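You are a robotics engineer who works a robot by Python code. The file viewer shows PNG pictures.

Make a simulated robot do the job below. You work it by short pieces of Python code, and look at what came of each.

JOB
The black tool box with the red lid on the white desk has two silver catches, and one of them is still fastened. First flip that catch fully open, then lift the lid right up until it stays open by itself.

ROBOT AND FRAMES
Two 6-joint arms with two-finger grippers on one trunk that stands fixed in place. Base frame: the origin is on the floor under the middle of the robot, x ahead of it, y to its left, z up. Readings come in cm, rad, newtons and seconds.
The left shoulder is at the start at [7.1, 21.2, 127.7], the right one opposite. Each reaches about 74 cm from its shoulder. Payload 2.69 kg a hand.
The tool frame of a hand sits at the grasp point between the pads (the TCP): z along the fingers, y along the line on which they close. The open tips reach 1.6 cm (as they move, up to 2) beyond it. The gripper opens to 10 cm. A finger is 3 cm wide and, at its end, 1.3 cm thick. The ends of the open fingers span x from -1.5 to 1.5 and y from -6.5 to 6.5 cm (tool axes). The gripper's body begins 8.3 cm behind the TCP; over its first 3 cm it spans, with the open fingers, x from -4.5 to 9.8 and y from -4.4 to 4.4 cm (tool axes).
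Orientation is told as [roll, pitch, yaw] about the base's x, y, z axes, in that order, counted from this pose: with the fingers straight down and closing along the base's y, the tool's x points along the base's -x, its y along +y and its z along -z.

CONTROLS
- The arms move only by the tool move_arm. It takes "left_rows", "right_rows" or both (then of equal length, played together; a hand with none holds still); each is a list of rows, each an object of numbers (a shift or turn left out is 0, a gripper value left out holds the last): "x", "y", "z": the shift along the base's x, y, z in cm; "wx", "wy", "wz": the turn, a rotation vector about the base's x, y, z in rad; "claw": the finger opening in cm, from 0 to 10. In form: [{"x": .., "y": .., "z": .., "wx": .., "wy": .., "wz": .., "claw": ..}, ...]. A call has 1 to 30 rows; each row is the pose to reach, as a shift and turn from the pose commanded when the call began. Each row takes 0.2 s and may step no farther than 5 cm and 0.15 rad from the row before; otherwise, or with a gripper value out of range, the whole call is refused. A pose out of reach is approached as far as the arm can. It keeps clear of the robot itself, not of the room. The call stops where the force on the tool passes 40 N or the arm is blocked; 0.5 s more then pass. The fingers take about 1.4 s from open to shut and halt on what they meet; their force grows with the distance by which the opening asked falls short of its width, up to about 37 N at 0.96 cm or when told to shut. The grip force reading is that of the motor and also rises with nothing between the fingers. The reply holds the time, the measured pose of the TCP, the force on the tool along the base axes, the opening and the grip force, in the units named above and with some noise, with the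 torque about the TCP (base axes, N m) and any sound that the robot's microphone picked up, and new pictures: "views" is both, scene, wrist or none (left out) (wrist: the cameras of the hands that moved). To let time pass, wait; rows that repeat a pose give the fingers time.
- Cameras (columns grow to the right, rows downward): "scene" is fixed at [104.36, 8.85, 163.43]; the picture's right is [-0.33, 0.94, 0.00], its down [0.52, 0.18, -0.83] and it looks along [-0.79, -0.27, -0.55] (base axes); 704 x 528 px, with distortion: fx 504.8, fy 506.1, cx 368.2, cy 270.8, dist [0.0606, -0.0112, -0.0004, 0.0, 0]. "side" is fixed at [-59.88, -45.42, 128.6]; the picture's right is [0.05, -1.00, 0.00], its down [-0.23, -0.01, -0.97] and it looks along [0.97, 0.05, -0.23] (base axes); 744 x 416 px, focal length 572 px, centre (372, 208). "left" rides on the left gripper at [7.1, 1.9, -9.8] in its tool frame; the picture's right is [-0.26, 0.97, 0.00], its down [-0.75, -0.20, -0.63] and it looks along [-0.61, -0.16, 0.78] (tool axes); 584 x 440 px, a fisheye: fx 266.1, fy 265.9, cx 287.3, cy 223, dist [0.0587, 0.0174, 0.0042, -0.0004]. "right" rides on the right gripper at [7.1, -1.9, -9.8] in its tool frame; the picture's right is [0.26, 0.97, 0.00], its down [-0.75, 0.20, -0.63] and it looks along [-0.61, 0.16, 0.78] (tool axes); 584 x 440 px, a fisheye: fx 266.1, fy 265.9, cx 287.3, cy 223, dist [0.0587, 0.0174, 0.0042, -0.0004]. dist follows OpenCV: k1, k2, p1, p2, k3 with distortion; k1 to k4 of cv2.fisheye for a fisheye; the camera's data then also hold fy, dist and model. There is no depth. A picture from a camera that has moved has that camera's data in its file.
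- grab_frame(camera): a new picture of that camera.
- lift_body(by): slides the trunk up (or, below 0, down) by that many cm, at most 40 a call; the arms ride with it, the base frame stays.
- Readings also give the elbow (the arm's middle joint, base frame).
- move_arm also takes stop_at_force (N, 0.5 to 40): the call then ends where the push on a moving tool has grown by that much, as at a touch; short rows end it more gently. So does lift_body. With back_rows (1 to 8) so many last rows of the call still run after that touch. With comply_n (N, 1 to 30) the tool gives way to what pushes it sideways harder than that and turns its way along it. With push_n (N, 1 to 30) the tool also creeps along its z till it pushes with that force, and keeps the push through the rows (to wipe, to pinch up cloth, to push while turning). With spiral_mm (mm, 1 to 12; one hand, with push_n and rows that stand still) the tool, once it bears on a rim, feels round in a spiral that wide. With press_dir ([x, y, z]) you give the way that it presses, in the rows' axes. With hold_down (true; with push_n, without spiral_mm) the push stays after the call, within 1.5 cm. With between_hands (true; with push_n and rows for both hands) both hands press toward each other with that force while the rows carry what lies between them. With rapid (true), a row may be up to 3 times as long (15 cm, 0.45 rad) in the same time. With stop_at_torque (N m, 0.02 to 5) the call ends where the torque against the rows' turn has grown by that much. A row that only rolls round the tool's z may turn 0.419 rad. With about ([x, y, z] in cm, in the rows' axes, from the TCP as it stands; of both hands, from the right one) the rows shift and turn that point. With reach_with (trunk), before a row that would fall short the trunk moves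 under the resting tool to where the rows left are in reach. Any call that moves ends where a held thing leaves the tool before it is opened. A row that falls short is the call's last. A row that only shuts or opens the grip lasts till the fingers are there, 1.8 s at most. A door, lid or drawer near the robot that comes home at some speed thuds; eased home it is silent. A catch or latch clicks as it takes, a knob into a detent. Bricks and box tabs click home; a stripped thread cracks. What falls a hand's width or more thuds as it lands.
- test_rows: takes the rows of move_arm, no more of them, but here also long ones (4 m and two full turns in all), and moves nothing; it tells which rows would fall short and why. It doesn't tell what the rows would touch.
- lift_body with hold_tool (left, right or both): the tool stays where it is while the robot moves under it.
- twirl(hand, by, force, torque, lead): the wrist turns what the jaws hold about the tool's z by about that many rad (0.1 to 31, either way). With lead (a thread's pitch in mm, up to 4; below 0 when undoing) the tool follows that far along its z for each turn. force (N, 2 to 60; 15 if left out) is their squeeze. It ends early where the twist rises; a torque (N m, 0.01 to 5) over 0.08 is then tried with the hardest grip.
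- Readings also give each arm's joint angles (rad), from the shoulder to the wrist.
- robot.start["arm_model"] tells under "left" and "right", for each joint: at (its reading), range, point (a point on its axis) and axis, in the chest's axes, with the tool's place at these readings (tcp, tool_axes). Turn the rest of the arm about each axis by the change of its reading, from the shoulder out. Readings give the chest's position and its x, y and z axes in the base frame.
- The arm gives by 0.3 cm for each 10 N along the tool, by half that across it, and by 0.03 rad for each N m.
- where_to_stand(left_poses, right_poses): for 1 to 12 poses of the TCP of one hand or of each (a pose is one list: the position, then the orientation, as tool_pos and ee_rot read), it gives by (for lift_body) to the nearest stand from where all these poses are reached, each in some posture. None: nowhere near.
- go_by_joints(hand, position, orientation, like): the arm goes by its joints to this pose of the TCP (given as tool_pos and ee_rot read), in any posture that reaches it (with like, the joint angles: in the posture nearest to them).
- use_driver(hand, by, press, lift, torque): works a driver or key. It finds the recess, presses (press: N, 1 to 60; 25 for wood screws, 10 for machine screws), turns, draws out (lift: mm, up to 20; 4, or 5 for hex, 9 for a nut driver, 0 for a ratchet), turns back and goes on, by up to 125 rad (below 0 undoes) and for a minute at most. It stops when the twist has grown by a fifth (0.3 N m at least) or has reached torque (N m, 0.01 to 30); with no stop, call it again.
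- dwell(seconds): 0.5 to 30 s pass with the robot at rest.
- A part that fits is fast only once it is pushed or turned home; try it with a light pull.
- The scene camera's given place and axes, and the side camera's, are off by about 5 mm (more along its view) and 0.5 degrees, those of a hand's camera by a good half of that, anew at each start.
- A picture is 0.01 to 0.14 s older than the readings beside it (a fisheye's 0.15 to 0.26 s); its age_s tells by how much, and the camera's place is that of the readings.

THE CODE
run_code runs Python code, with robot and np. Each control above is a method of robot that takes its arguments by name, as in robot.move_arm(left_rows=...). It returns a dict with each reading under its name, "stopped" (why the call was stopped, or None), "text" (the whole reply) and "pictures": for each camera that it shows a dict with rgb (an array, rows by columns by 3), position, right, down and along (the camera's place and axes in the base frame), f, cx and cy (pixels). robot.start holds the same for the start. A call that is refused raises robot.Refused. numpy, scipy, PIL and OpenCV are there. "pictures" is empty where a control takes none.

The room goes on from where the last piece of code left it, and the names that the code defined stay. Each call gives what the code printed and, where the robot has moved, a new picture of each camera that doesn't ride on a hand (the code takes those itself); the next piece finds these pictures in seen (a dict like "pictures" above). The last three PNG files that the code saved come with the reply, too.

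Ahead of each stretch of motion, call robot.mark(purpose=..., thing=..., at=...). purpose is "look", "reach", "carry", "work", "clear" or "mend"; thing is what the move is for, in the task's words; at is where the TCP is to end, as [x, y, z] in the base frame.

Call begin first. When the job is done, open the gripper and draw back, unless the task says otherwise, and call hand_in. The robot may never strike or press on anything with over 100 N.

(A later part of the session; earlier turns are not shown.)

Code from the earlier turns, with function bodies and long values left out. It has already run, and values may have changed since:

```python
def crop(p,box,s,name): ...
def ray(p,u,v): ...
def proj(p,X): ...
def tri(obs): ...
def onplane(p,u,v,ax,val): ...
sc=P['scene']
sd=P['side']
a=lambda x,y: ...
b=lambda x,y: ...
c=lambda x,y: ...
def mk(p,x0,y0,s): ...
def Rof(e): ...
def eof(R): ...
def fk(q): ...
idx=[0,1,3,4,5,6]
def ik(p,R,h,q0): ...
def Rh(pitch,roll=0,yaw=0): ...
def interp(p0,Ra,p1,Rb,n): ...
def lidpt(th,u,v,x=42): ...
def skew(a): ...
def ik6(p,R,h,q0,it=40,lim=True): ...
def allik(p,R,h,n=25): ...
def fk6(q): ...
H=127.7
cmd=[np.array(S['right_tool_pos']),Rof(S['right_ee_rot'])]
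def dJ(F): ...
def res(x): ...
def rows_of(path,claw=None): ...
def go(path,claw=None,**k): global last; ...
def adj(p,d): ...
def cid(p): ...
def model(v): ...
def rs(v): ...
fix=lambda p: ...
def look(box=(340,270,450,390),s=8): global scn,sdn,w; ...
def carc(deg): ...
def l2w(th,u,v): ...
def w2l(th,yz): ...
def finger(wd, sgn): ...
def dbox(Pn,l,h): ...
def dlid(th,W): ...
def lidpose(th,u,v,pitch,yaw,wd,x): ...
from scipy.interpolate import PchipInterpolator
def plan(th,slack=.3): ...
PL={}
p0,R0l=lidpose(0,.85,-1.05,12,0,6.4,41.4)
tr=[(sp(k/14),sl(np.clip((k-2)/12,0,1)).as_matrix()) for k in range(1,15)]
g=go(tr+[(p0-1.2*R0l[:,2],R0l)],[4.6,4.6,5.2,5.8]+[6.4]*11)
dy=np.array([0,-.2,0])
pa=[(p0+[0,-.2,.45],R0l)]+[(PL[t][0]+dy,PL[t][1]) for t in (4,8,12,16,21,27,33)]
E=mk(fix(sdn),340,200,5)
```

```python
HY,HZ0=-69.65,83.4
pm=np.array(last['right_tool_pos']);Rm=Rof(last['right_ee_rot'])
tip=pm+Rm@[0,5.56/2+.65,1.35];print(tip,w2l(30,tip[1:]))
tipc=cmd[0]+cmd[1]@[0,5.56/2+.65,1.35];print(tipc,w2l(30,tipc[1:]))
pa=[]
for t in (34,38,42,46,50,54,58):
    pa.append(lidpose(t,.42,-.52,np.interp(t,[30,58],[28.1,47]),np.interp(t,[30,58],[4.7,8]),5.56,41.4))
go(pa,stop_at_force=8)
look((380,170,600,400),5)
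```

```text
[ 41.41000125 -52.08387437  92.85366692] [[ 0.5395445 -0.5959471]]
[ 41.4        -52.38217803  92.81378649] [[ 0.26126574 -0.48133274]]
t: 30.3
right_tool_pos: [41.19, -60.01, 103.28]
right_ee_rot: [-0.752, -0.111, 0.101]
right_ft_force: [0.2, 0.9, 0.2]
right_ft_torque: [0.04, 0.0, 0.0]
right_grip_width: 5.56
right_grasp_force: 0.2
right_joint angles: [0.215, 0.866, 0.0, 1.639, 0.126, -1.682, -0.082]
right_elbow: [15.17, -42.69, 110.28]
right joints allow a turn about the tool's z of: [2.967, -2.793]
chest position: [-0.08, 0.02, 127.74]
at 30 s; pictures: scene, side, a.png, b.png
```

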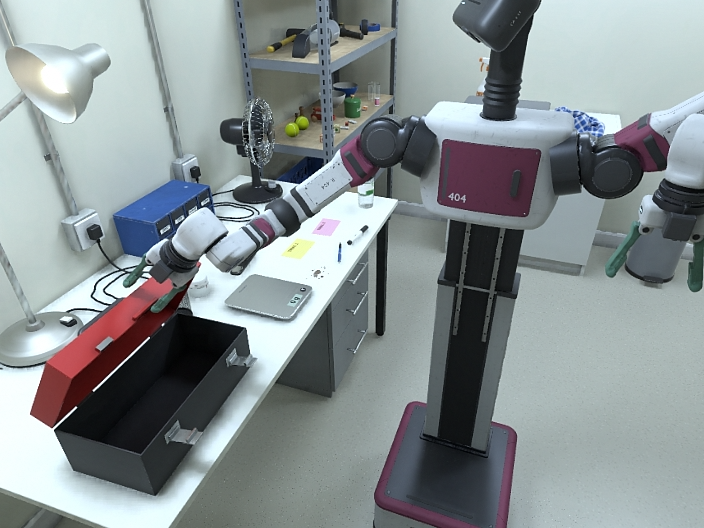

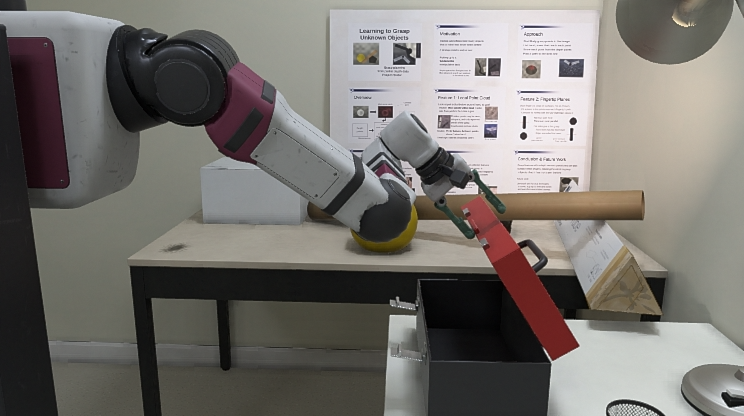

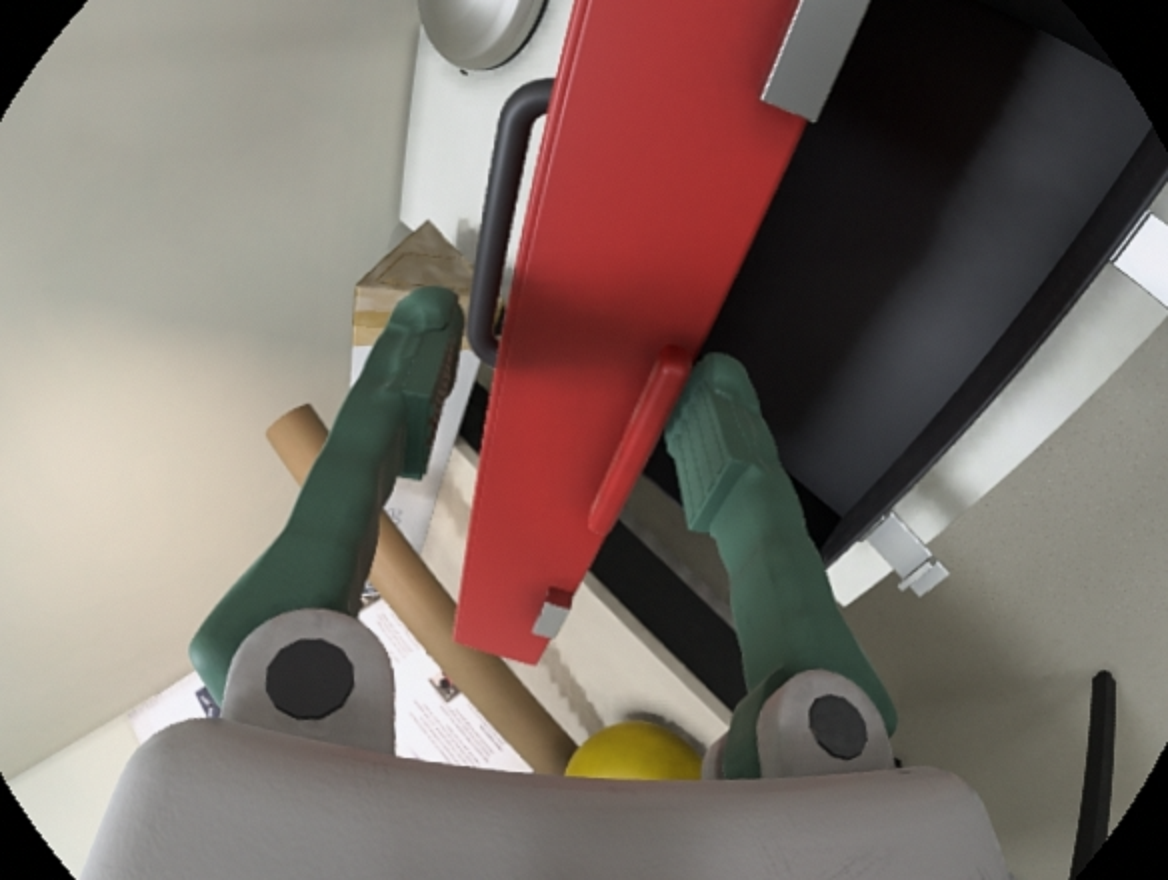

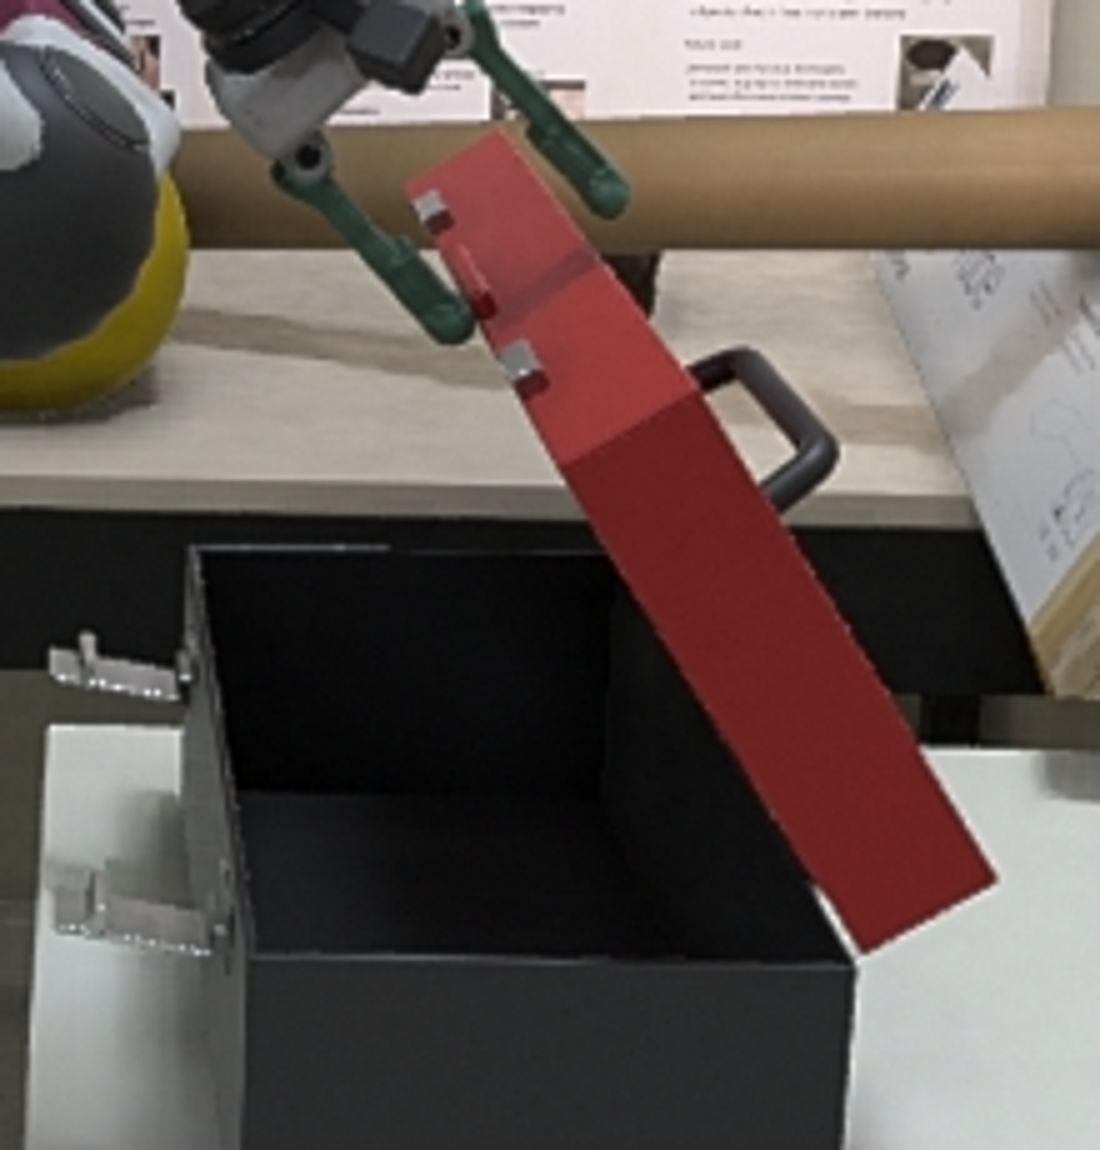

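```python
E=mk(fix(sdn),380,170,5)
for n,q,x in [('base rear',(856,966),24.2),('base front',(248,953),24.3),('lid rb',(866,956),24.2),('lid fb',(561,467),24.3),('lid ft',(700,389),24.3),('lid rt',(997,879),24.2),('far fb',(404,186),62.2),('far ft',(503,129),62.2)]: print(n,onplane(*E(*q),0,x).round(2))
print(l2w(58,0,0),l2w(58,0,5))
print('lamp base',onplane(fix(sc),84,328,2,73),onplane(fix(sc),33,325,2,76),'pen cup',tri([(fix(sc),172,292),(fix(sd),635,411)]))
HY=-69.75
TH2=[58,66,75,85,95,105,115]
PI2=PchipInterpolator(TH2,[47,50,52,53,53,53,53]);YW2=PchipInterpolator(TH2,[10,12,14,17,20,23,25]);XX=PchipInterpolator(TH2,[39.5,38,36.5,35,34,33,32]);WW=PchipInterpolator(TH2,[5.6,5.6,5.3,5,4.6,4.2,3.8])
UUp=PchipInterpolator(TH2,[-1.3,-1.4,-1.4,-1.3,-1.1,-.9,-.6])
def plan2(th,slack):
    R=Rh(float(PI2(th)),90,float(YW2(th)));wd=float(WW(th))
    for v in np.arange(9,5,-.02):
        p=np.r_[float(XX(th)),l2w(th,float(UUp(th)),v)]-R@[0,-wd/2-.65,1.35]
        if dlid(th,p+finger(wd,-1)@R.T)<slack:break
    return p,R,wd,v
q=np.array(last['right_joint angles'])[idx];PL2={}
for th in (58,62,66,70,75,80,85,90,95,100,105,110,115):
    p,R,wd,v=PL2[th]=plan2(th,np.interp(th,[58,75],[.5,0.02]));q,e=ik6(p,R,H,q);Lw=p+finger(wd,1)@R.T
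    print(th,p.round(1),round(wd,2),round(v,2),q.round(2),round(e,2),round(dJ(fk6(q))),'low',dlid(th,Lw).round(2),w2l(th,Lw[1,1:]).round(1))
print(robot.test_rows(right_rows=rows_of([v[:2] for v in PL2.values()]))['text'])
```

```text
base rear [ 24.2  -70.03  83.31]
base front [ 24.3  -50.68  83.21]
lid rb [ 24.2  -70.32  83.67]
lid fb [ 24.3  -59.9   99.87]
lid ft [ 24.3  -63.99 102.44]
lid rt [ 24.2  -74.21  86.44]
far fb [ 62.2  -58.99  99.9 ]
far ft [ 62.2  -63.17 102.49]
[-59.36956627  99.85213307] [-63.60980675 102.50172939]
lamp base [ 28.22016842 -99.28418049  73.        ] [  33.95616587 -108.98667321   76.        ] pen cup (array([ 14.93, -79.65,  80.77]), [0.25, 0.25])
58 [ 39.3 -62.1 100.7] 5.6 6.32 [ 0.1   0.9   1.63  0.16 -1.54 -0.03] 0.0 -126 low 0.38 [[-2.8 -0.4]]
62 [ 38.5 -63.4 101. ] 5.6 6.28 [ 0.05  0.98  1.64  0.26 -1.48 -0.  ] 0.0 -116 low 0.55 [[-3.1 -0.4]]
66 [ 37.7 -64.6 101.2] 5.6 6.24 [-0.    1.06  1.63  0.35 -1.42  0.02] 0.0 -108 low 0.74 [[-3.5 -0.3]]
70 [ 37.  -65.9 101.3] 5.51 6.2 [-0.05  1.12  1.62  0.43 -1.34  0.04] 0.0 -101 low 0.88 [[-3.8 -0.2]]
75 [ 36.2 -67.6 101.4] 5.3 6.16 [-0.1   1.19  1.58  0.51 -1.24  0.04] 0.0 -93 low 1.08 [[-4.2  0.2]]
80 [ 35.3 -69.4 101.3] 5.15 6.28 [-0.15  1.24  1.53  0.58 -1.13  0.03] 0.0 -87 low 1.3 [[-4.5  0.7]]
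85 [ 34.6 -71.3 101.1] 5.0 6.4 [-0.18  1.26  1.46  0.63 -1.02 -0.  ] 0.0 -82 low 1.6 [[-4.8  1.2]]
90 [ 34.  -73.  100.8] 4.81 6.5 [-0.18  1.27  1.38  0.67 -0.92 -0.06] 0.0 -79 low 1.71 [[-5.1  1.8]]
95 [ 33.5 -74.8 100.3] 4.6 6.6 [-0.16  1.26  1.28  0.71 -0.84 -0.15] 0.0 -77 low 1.64 [[-5.3  2.4]]
100 [ 33.  -76.5  99.6] 4.4 6.7 [-0.13  1.24  1.17  0.77 -0.76 -0.26] 0.0 -72 low 1.01 [[-5.4  3. ]]
105 [ 32.5 -78.2  98.8] 4.2 6.8 [-0.07  1.22  1.04  0.85 -0.69 -0.41] 0.01 -65 low 0.38 [[-5.4  3.7]]
110 [ 31.9 -79.7  97.9] 4.0 6.88 [ 0.02  1.19  0.87  0.95 -0.64 -0.61] 0.02 -52 low -0.22 [[-5.4  4.3]]
115 [ 31.4 -81.2  97. ] 3.8 6.92 [ 0.2   1.17  0.58  1.11 -0.6  -0.95] 0.01 -22 low -0.65 [[-5.3  4.8]]
every row is in reach
at 30 s; pictures: scene, side
```

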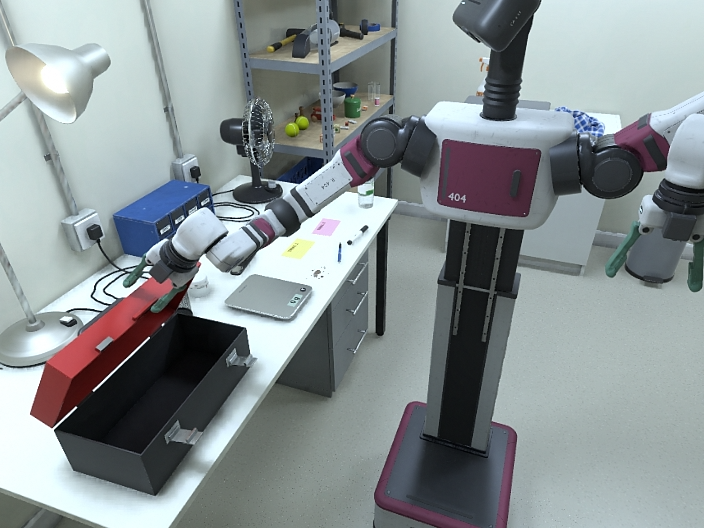

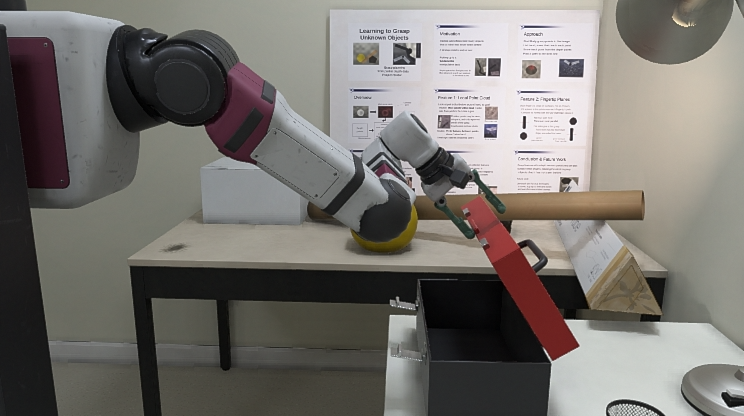

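```python
HY,HZ0,DEP=-70.2,83.2,19.75
WW=PchipInterpolator(TH2,[5.6,5.6,5.0,4.6,4.6,4.6,5.0])
PI2=PchipInterpolator(TH2,[47,50,53,55,56,56,54])
for th in PL2: PL2[th]=plan2(th,np.interp(th,[58,75],[.6,0.02]))
pa=interp(cmd[0],cmd[1],*PL2[58][:2],3)+[PL2[t][:2] for t in (62,66,70,75,80,85)]
robot.mark(purpose='work',thing='red lid',at=list(PL2[105][0]))
go(pa,[5.6]*5+[5.3,5.0,4.6,4.6],stop_at_force=4)
look((400,150,640,400),4)
```

```text
t: 36.4
right_tool_pos: [34.6, -71.64, 101.7]
right_ee_rot: [-0.631, -0.254, 0.178]
right_ft_force: [0.8, -1.3, 1.1]
right_ft_torque: [0.01, 0.02, 0.02]
right_grip_width: 4.55
right_grasp_force: 0.0
right_joint angles: [-0.185, 1.304, 0.0, 1.445, 0.719, -0.99, -0.028]
right_elbow: [6.26, -48.87, 120.17]
right joints allow a turn about the tool's z of: [2.967, -2.967]
chest position: [0.0, -0.03, 127.7]
at 36 s; pictures: scene, side, a.png, b.png
```

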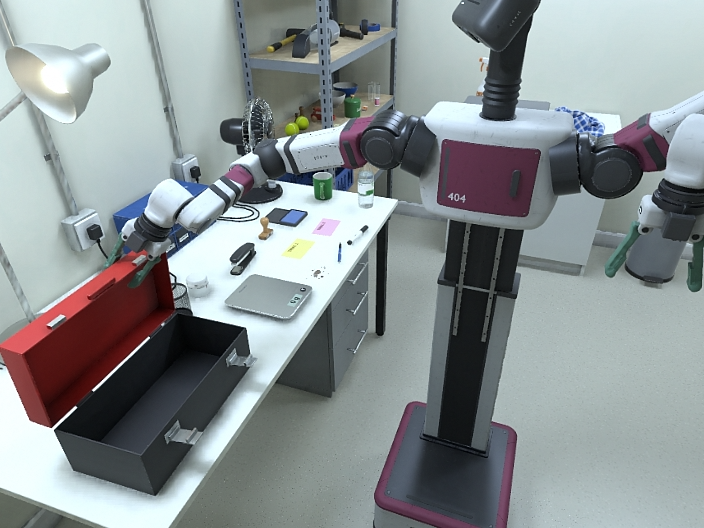

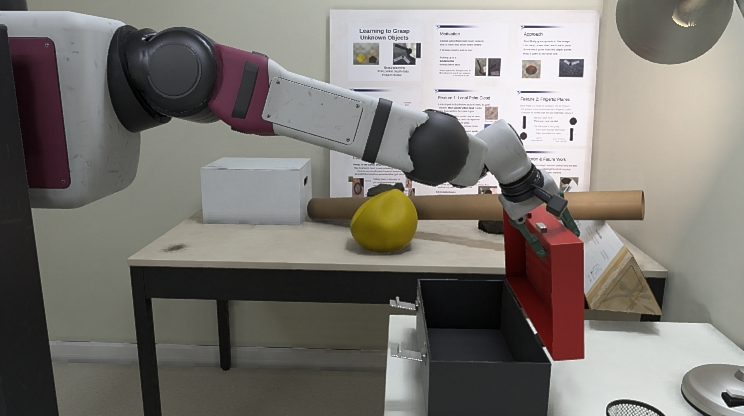

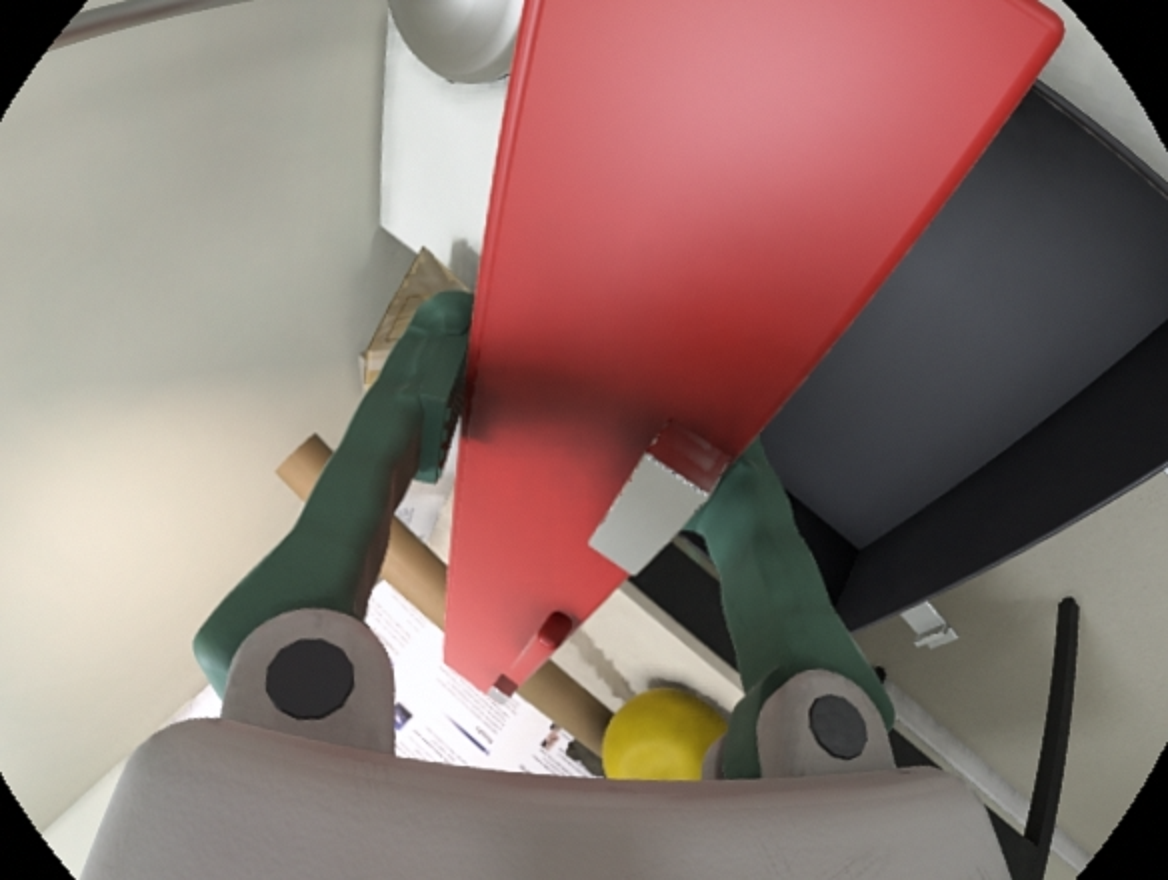

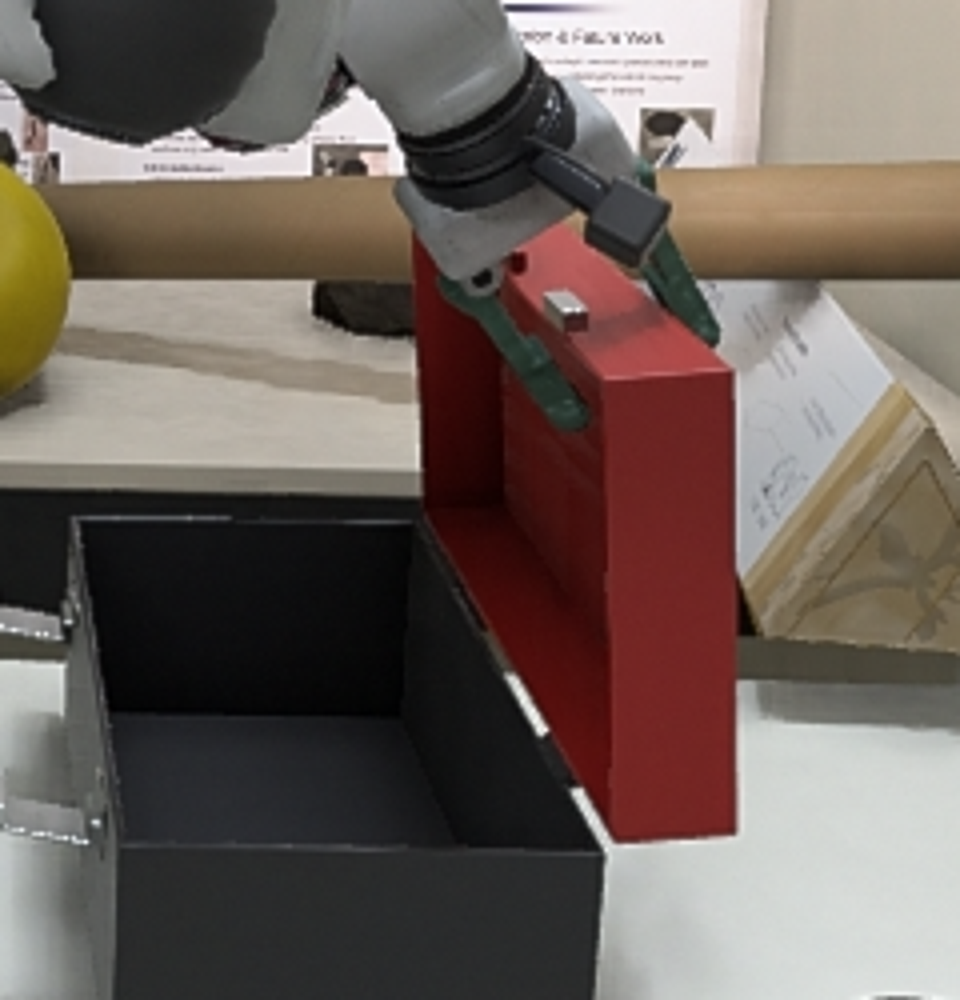

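```python
WW=PchipInterpolator([85,95,105,115],[4.6,6.0,7.0,7.0])
XX=PchipInterpolator([85,95,105,115],[35,34.8,34.5,34])
q=np.array(last['right_joint angles'])[idx];PL3={}
for th in (89,93,97,100,103,106,109,112,115):
    p,R,wd,v=PL3[th]=plan2(th,.02);q,e=ik6(p,R,H,q);Lw=p+finger(wd,1)@R.T
    print(th,p.round(1),round(wd,2),q.round(2),round(e,2),'low',dlid(th,Lw).round(2),dlid(min(th,97),Lw).round(2))
ts=(89,93,97,100,103,106)
t=robot.test_rows(right_rows=rows_of([PL3[t][:2] for t in ts]))['text'];print(t)
if 'every row' in t:
    go([PL3[t][:2] for t in ts],[PL3[t][2] for t in ts],stop_at_force=4)
    look((400,150,660,400),4)
```

```text
89 [ 34.5 -72.9 101. ] 5.21 [-0.15  1.28  1.36  0.74 -0.95 -0.11] 0.0 low 1.81 1.81
93 [ 34.4 -74.1 100.5] 5.76 [-0.12  1.27  1.28  0.78 -0.9  -0.19] 0.0 low 2.31 2.31
97 [ 34.3 -75.3  99.9] 6.25 [-0.08  1.24  1.19  0.81 -0.85 -0.28] 0.0 low 2.78 2.78
100 [ 34.2 -76.2  99.3] 6.65 [-0.04  1.23  1.11  0.84 -0.81 -0.36] 0.0 low 2.71 2.03
103 [ 34.1 -77.1  98.7] 6.93 [ 0.01  1.21  1.02  0.87 -0.77 -0.45] 0.0 low 2.45 1.15
106 [ 33.9 -78.1  98.1] 7.0 [ 0.07  1.19  0.91  0.92 -0.74 -0.56] 0.0 low 2.06 0.15
109 [ 33.8 -79.1  97.5] 7.0 [ 0.15  1.16  0.77  0.96 -0.7  -0.7 ] 0.01 low 1.55 -0.65
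112 [ 33.6 -80.   96.7] 7.0 [ 0.29  1.14  0.55  1.03 -0.65 -0.92] 0.01 low 0.95 -0.65
115 [ 33.4 -81.   95.9] 7.0 [ 0.23  1.12  0.6   1.02 -0.61 -0.88] 1.11 low 0.31 -0.65
every row is in reach
t: 38.2
right_tool_pos: [34.42, -73.91, 100.74]
right_ee_rot: [-0.625, -0.282, 0.203]
right_ft_force: [-0.1, -2.0, 0.5]
right_ft_torque: [0.03, 0.03, 0.03]
right_grip_width: 6.21
right_grasp_force: 0.3
right_joint angles: [-0.14, 1.279, 0.0, 1.306, 0.782, -0.892, -0.169]
right_elbow: [7.06, -48.87, 119.35]
right joints allow a turn about the tool's z of: [3.142, -2.793]
chest position: [-0.02, 0.01, 127.7]
stopped in row 3 (right hand): the force on the tool changed by as much as was asked; the commanded pose now lies on the row's line, as far along as the tool got
at 38 s; pictures: scene, side, a.png, b.png
```

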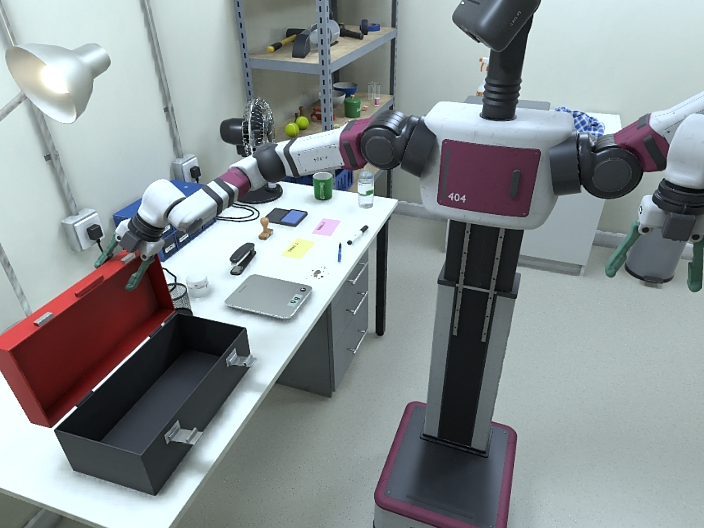

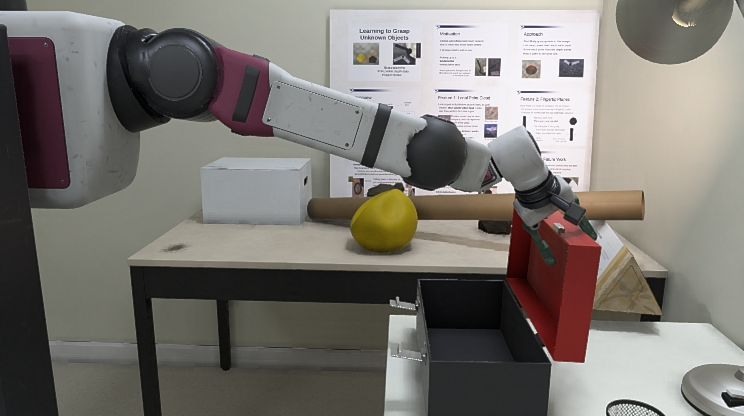

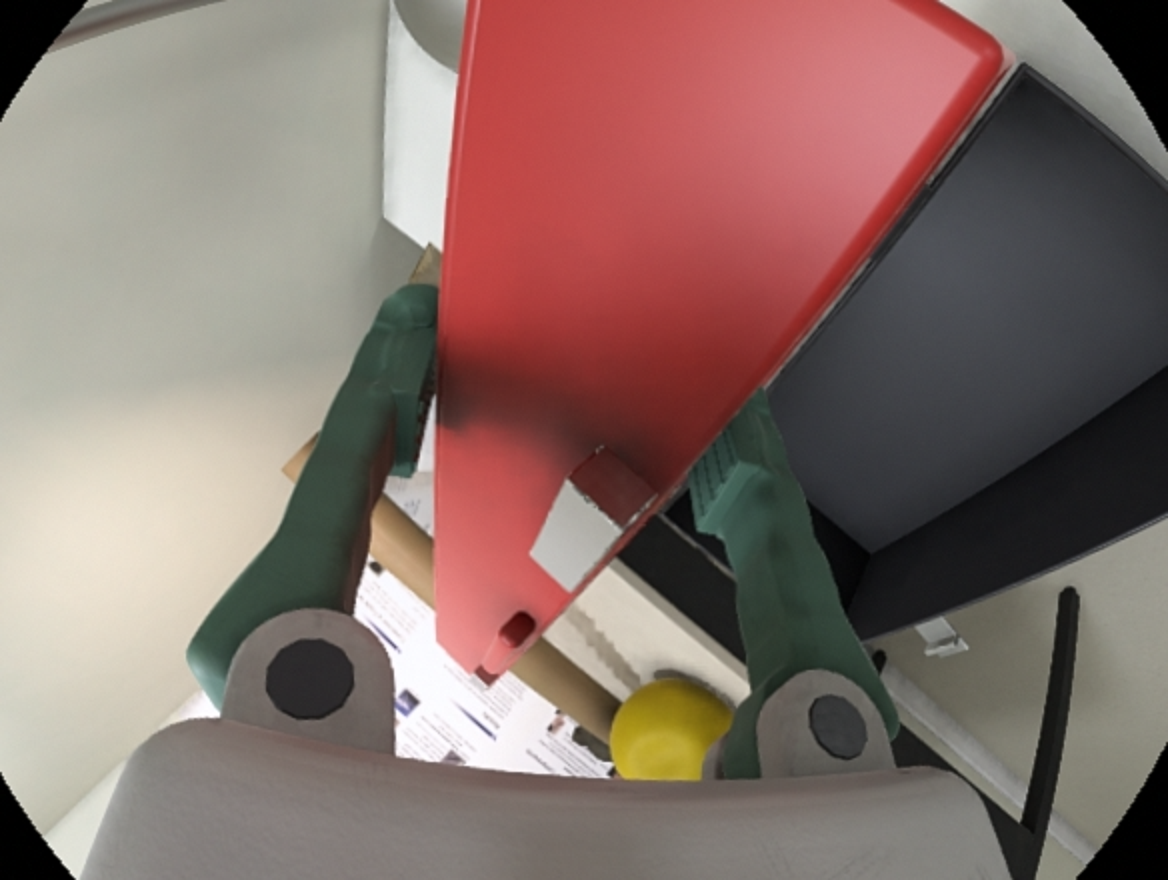

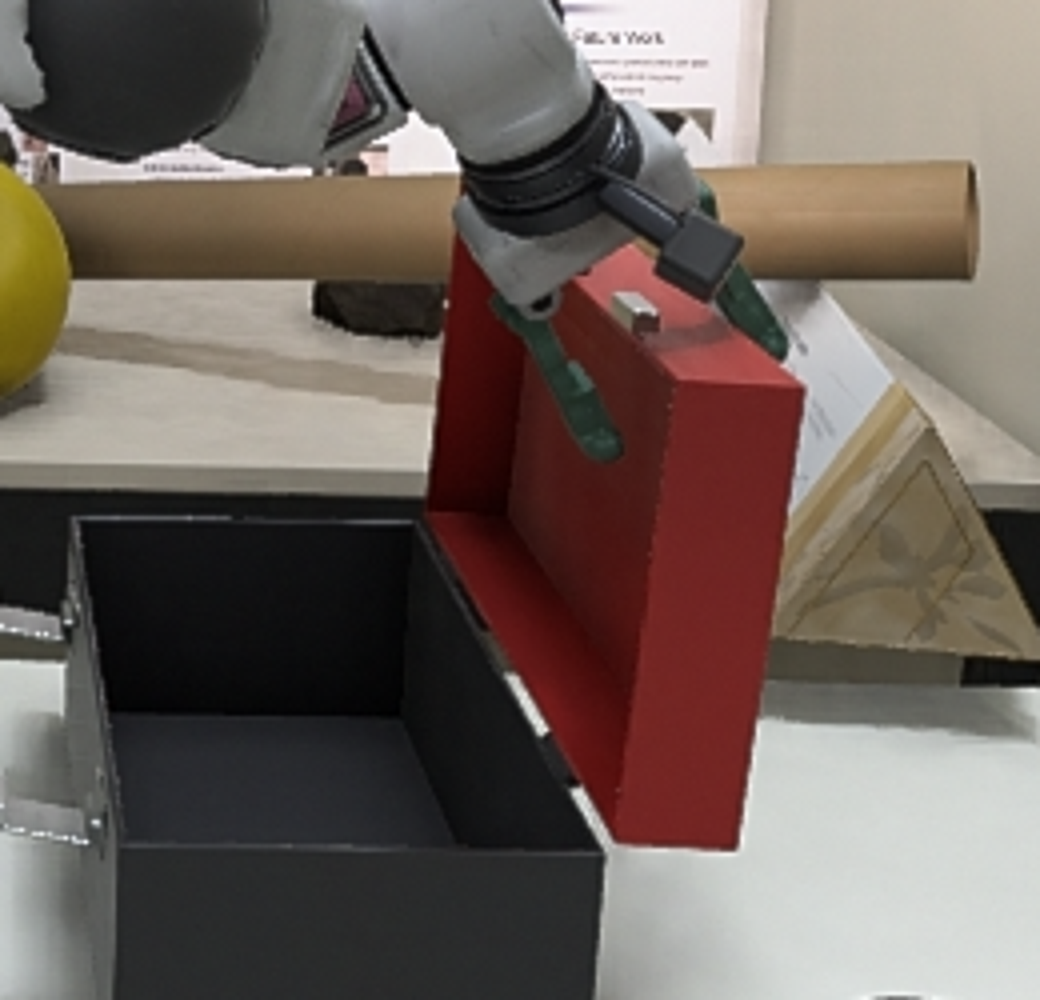

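```python
E=mk(fix(sdn),400,150,4)
fb=onplane(*E(679,382),0,24.3);rb=onplane(*E(615,843),0,24.2);ft=onplane(*E(805,386),0,24.3)
th0=np.degrees(np.arctan2(*(fb-rb)[[2,1]]));print(th0,ft,l2w(th0,0,5))
cp=cmd[1].T@(np.r_[34.5,l2w(th0,0,5)]-cmd[0]);print('contact in tool',cp)
q=np.array(last['right_joint angles'])[idx];PL4={}
for th in (97,100,103,106,109,112,115):
    R=Rh(np.interp(th,[th0,106,115],[55.9,56,54]),90,np.interp(th,[th0,115],[19.5,24]))
    p=np.r_[34.5,l2w(th,.1,5)]-R@cp;PL4[th]=(p,R);q,e=ik6(p,R,H,q);Lw=p+finger(6.25,1)@R.T
    print(th,p.round(1),q.round(2),round(e,2),dlid(th,Lw).round(2),dlid(100,Lw).round(2))
go([PL4[t] for t in (97,100,103,106)],stop_at_force=6)
look((400,150,660,400),4)
```

```text
93.09381401888999 [ 24.3        -76.15479611 102.82653695] [-76.25863986 102.65135941]
contact in tool [-0.15234704 -3.01712591 -0.22258843]
97 [ 34.4 -75.2 100.4] [-0.07  1.25  1.2   0.81 -0.87 -0.27] 0.0 2.59 3.1
100 [ 34.4 -76.2 100. ] [-0.03  1.23  1.11  0.83 -0.84 -0.35] 0.0 2.67 2.67
103 [ 34.4 -77.2  99.5] [ 0.03  1.21  1.02  0.86 -0.81 -0.45] 0.0 2.35 1.64
106 [ 34.4 -78.1  99. ] [ 0.1   1.19  0.9   0.89 -0.78 -0.56] 0.0 2.02 0.62
109 [ 34.4 -79.1  98.4] [ 0.18  1.17  0.78  0.92 -0.74 -0.67] 0.01 1.6 -0.45
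112 [ 34.4 -80.   97.8] [ 0.31  1.14  0.57  0.96 -0.69 -0.86] 0.0 1.18 -0.65
115 [ 34.5 -80.8  97.1] [ 0.3   1.13  0.57  0.97 -0.65 -0.88] 0.93 0.74 -0.65
t: 40.6
right_tool_pos: [34.41, -77.84, 99.06]
right_ee_rot: [-0.626, -0.325, 0.224]
right_ft_force: [1.0, -1.5, 1.2]
right_ft_torque: [-0.03, 0.04, 0.02]
right_grip_width: 6.25
right_grasp_force: 1.1
right_joint angles: [0.084, 1.197, 0.0, 0.925, 0.899, -0.777, -0.539]
right_elbow: [11.7, -47.79, 117.61]
right joints allow a turn about the tool's z of: [3.491, -2.443]
chest position: [-0.0, -0.09, 127.79]
at 41 s; pictures: scene, side, a.png, b.png
```

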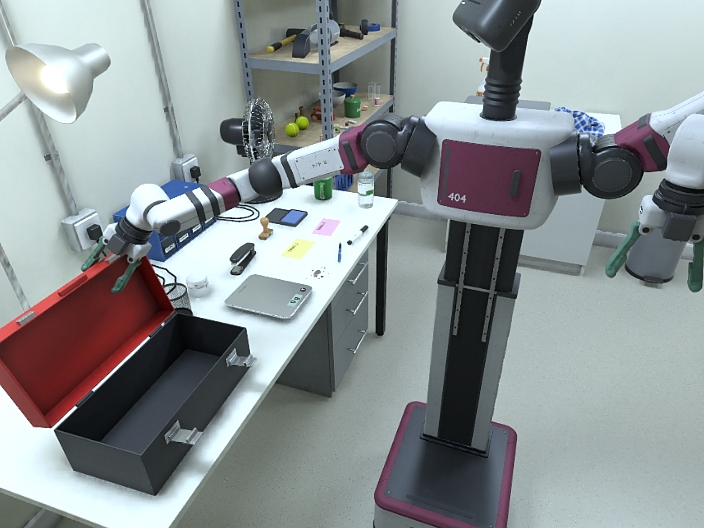

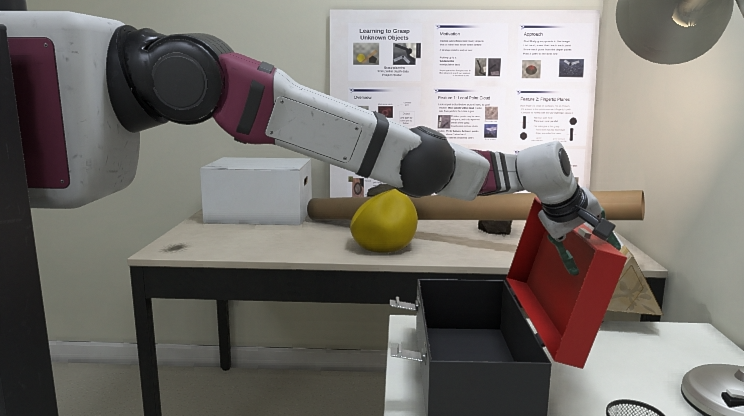

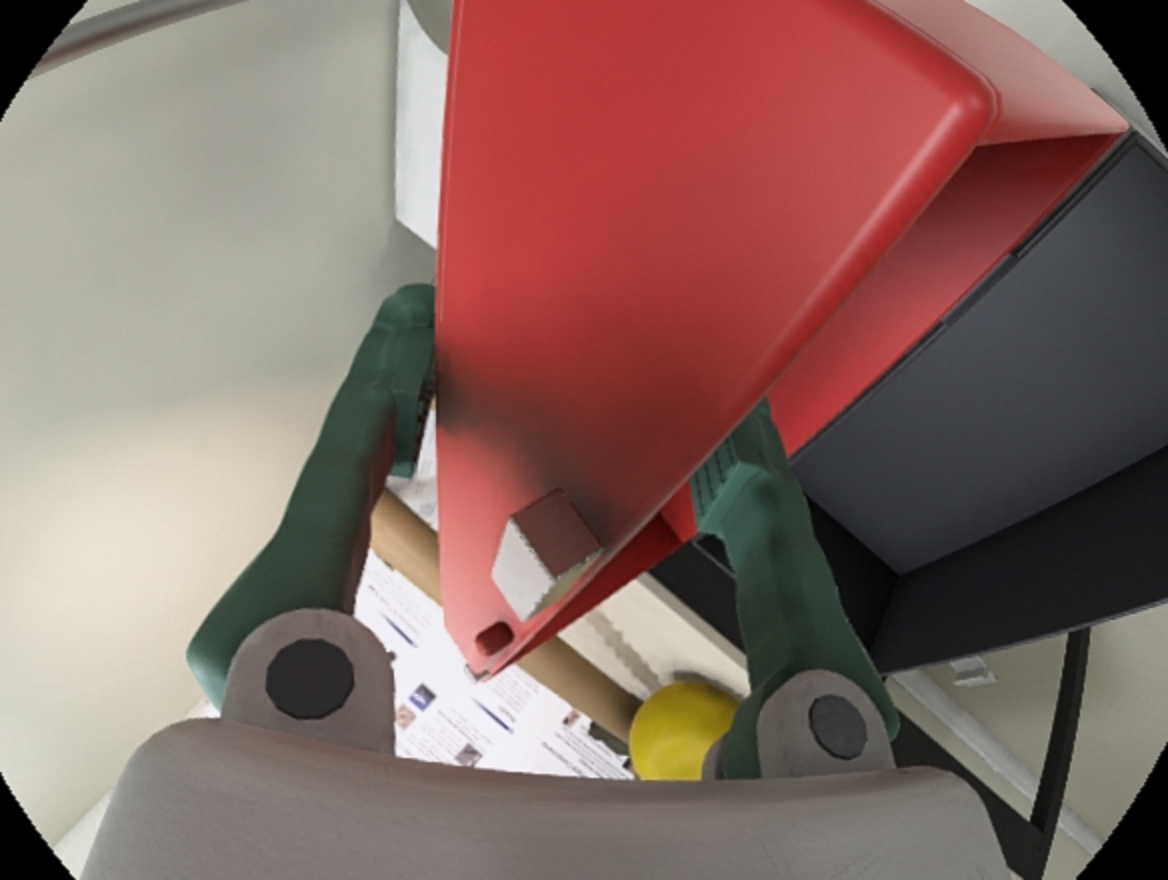

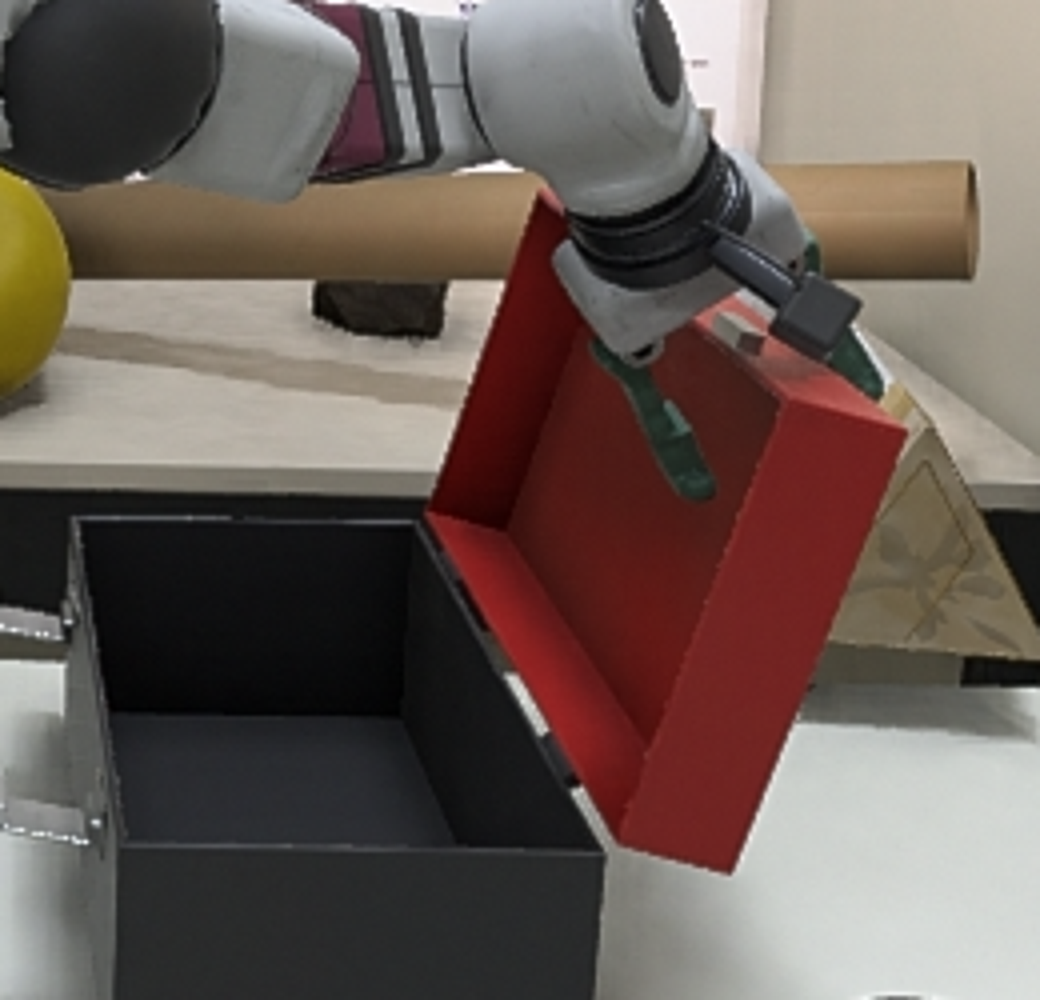

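```python
q=np.array(last['right_joint angles'])[idx]
for th in (109,111.5,114,117,120):
    R=Rh(np.interp(th,[106,114,120],[56,52.5,48]),90,np.interp(th,[106,120],[22.2,25]))
    p=np.r_[34.5,l2w(th,.1,5)]-R@cp;PL4[th]=(p,R);q,e=ik6(p,R,H,q);Lw=p+finger(6.25,1)@R.T
    print(th,p.round(1),q.round(2),round(e,2),dlid(th,Lw).round(2),dlid(108,Lw).round(2))
ts=(109,111.5,114)
t=robot.test_rows(right_rows=rows_of([PL4[t] for t in ts]))['text'];print(t)
if 'every row' in t:
    robot.mark(purpose='work',thing='red lid',at=list(PL4[114][0]))
    go([PL4[t] for t in ts],stop_at_force=5)
    look((400,150,660,400),4)
```

```text
109 [ 34.4 -79.1  98.4] [ 0.17  1.17  0.79  0.9  -0.73 -0.66] 0.01 1.53 1.3
111.5 [ 34.4 -79.9  97.8] [ 0.25  1.14  0.66  0.91 -0.68 -0.77] 0.01 1.11 0.31
114 [ 34.5 -80.6  97.3] [ 0.43  1.12  0.38  0.98 -0.61 -1.03] 0.08 0.68 -0.65
117 [ 34.5 -81.5  96.5] [ 0.57  1.09  0.14  1.06 -0.5  -1.26] 1.1 0.05 -0.65
120 [ 34.5 -82.4  95.7] [ 0.33  1.06  0.46  0.87 -0.49 -0.9 ] 2.31 -0.6 -0.65
every row is in reach
t: 42.8
right_tool_pos: [34.39, -80.15, 97.45]
right_ee_rot: [-0.687, -0.336, 0.253]
right_ft_force: [0.4, 3.5, 1.4]
right_ft_torque: [0.12, 0.02, -0.01]
right_grip_width: 6.25
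right_grasp_force: 0.9
right_joint angles: [0.332, 1.127, 0.0, 0.522, 0.96, -0.639, -0.899]
right_elbow: [16.61, -46.81, 117.35]
right joints allow a turn about the tool's z of: [4.189, -2.094]
chest position: [0.08, 0.17, 127.74]
stopped in row 3 (right hand): the force on the tool changed by as much as was asked; the commanded pose now lies on the row's line, as far along as the tool got
at 43 s; pictures: scene, side, a.png, b.png
```

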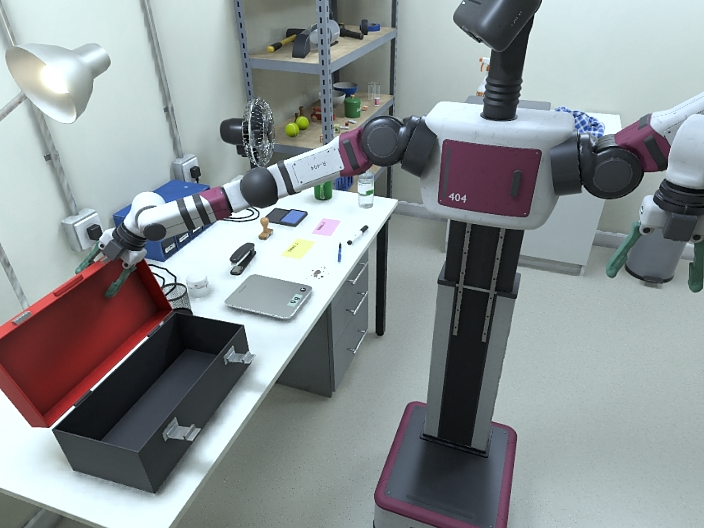

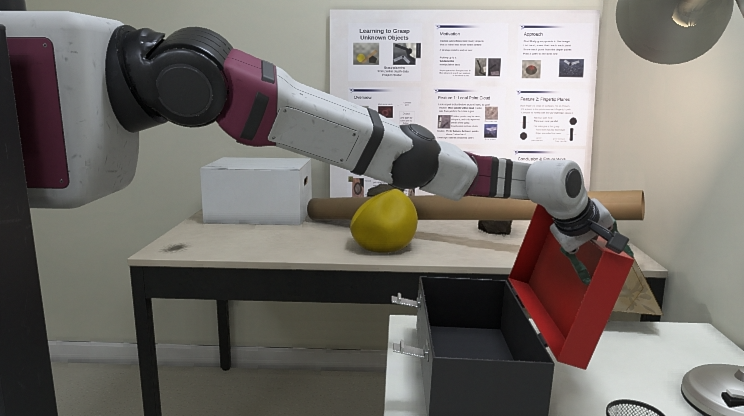

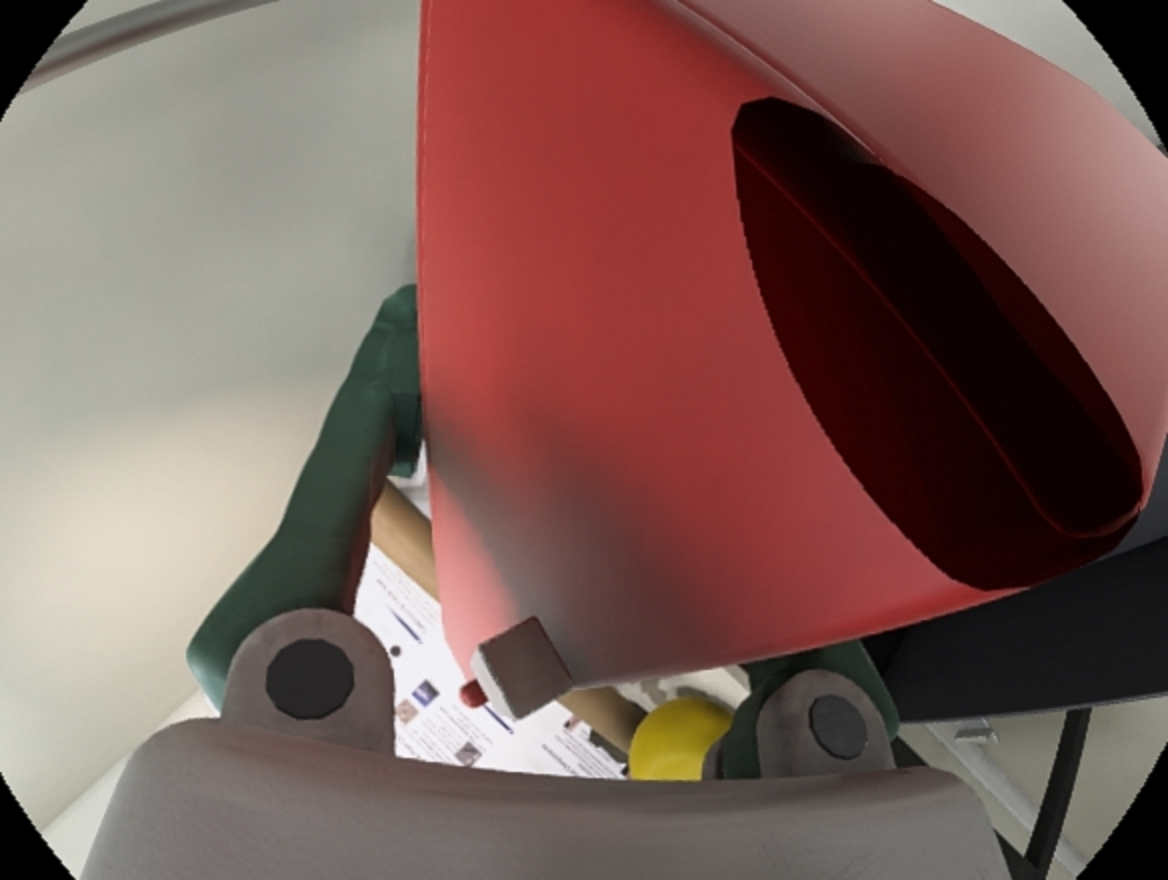

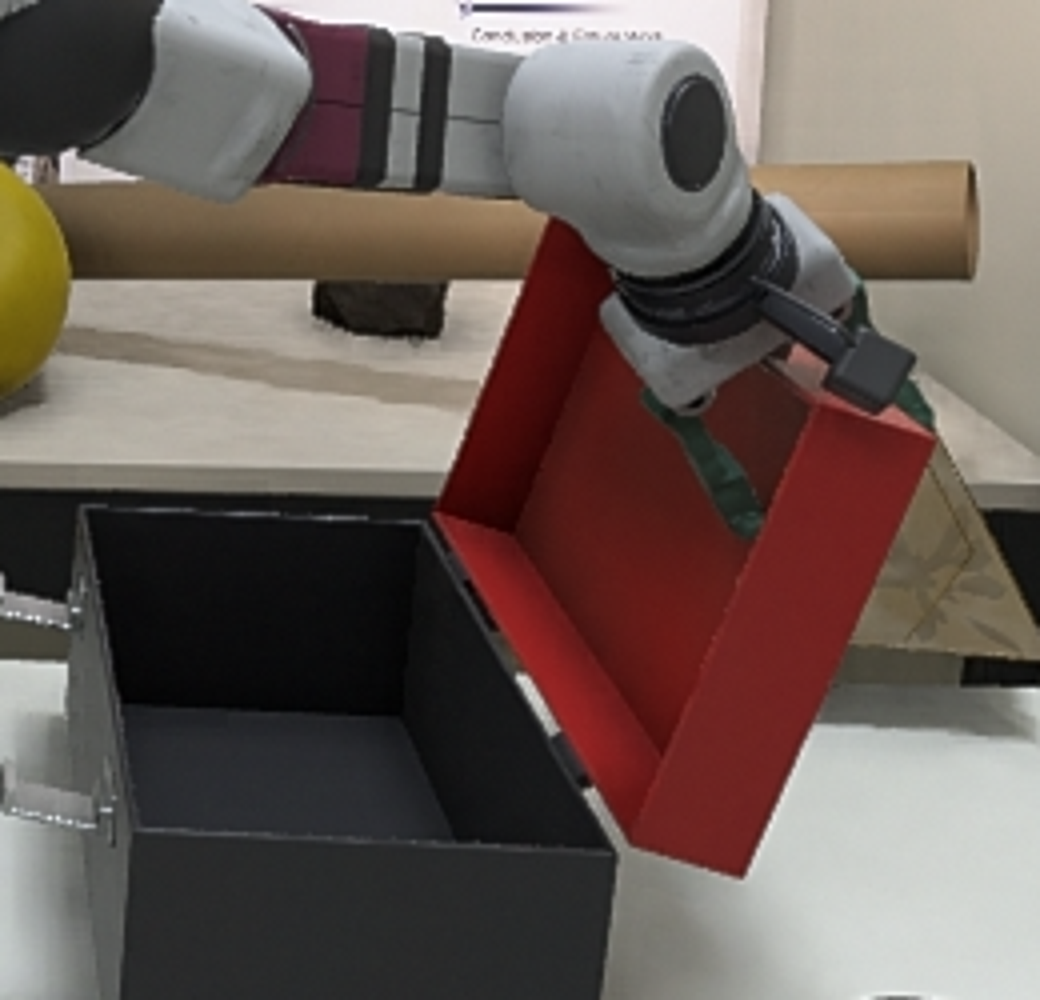

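```python
R6=PL4[106][1]
pa=[(PL4[111.5][0]-.15*R6[:,1],PL4[111.5][1]),(PL4[109][0]-.4*R6[:,1],PL4[109][1]),(PL4[106][0]-.8*R6[:,1]-.5*R6[:,2],R6)]
for p,R in pa: print(p.round(1),dlid(105,p+finger(6.25,1)@R.T).round(2),dlid(105,p+finger(6.25,-1)@R.T).round(2))
robot.mark(purpose='mend',thing='tool box',at=list(pa[-1][0]))
go(pa,stop_at_force=10)
look((400,150,660,400),4)
```

```text
[ 34.4 -80.   97.9] -0.46 1.45
[ 34.4 -79.4  98.6] 0.35 1.25
[ 34.3 -78.5  99.8] 1.61 1.18
t: 44.4
right_tool_pos: [34.24, -78.63, 99.72]
right_ee_rot: [-0.637, -0.312, 0.234]
right_ft_force: [-0.7, -0.6, 1.0]
right_ft_torque: [0.01, 0.01, -0.01]
right_grip_width: 6.21
right_grasp_force: 0.0
right_joint angles: [0.119, 1.208, 0.0, 0.876, 0.922, -0.785, -0.604]
right_elbow: [12.09, -48.0, 118.21]
right joints allow a turn about the tool's z of: [3.491, -2.269]
chest position: [-0.03, 0.03, 127.8]
at 44 s; pictures: scene, side, a.png, b.png
```

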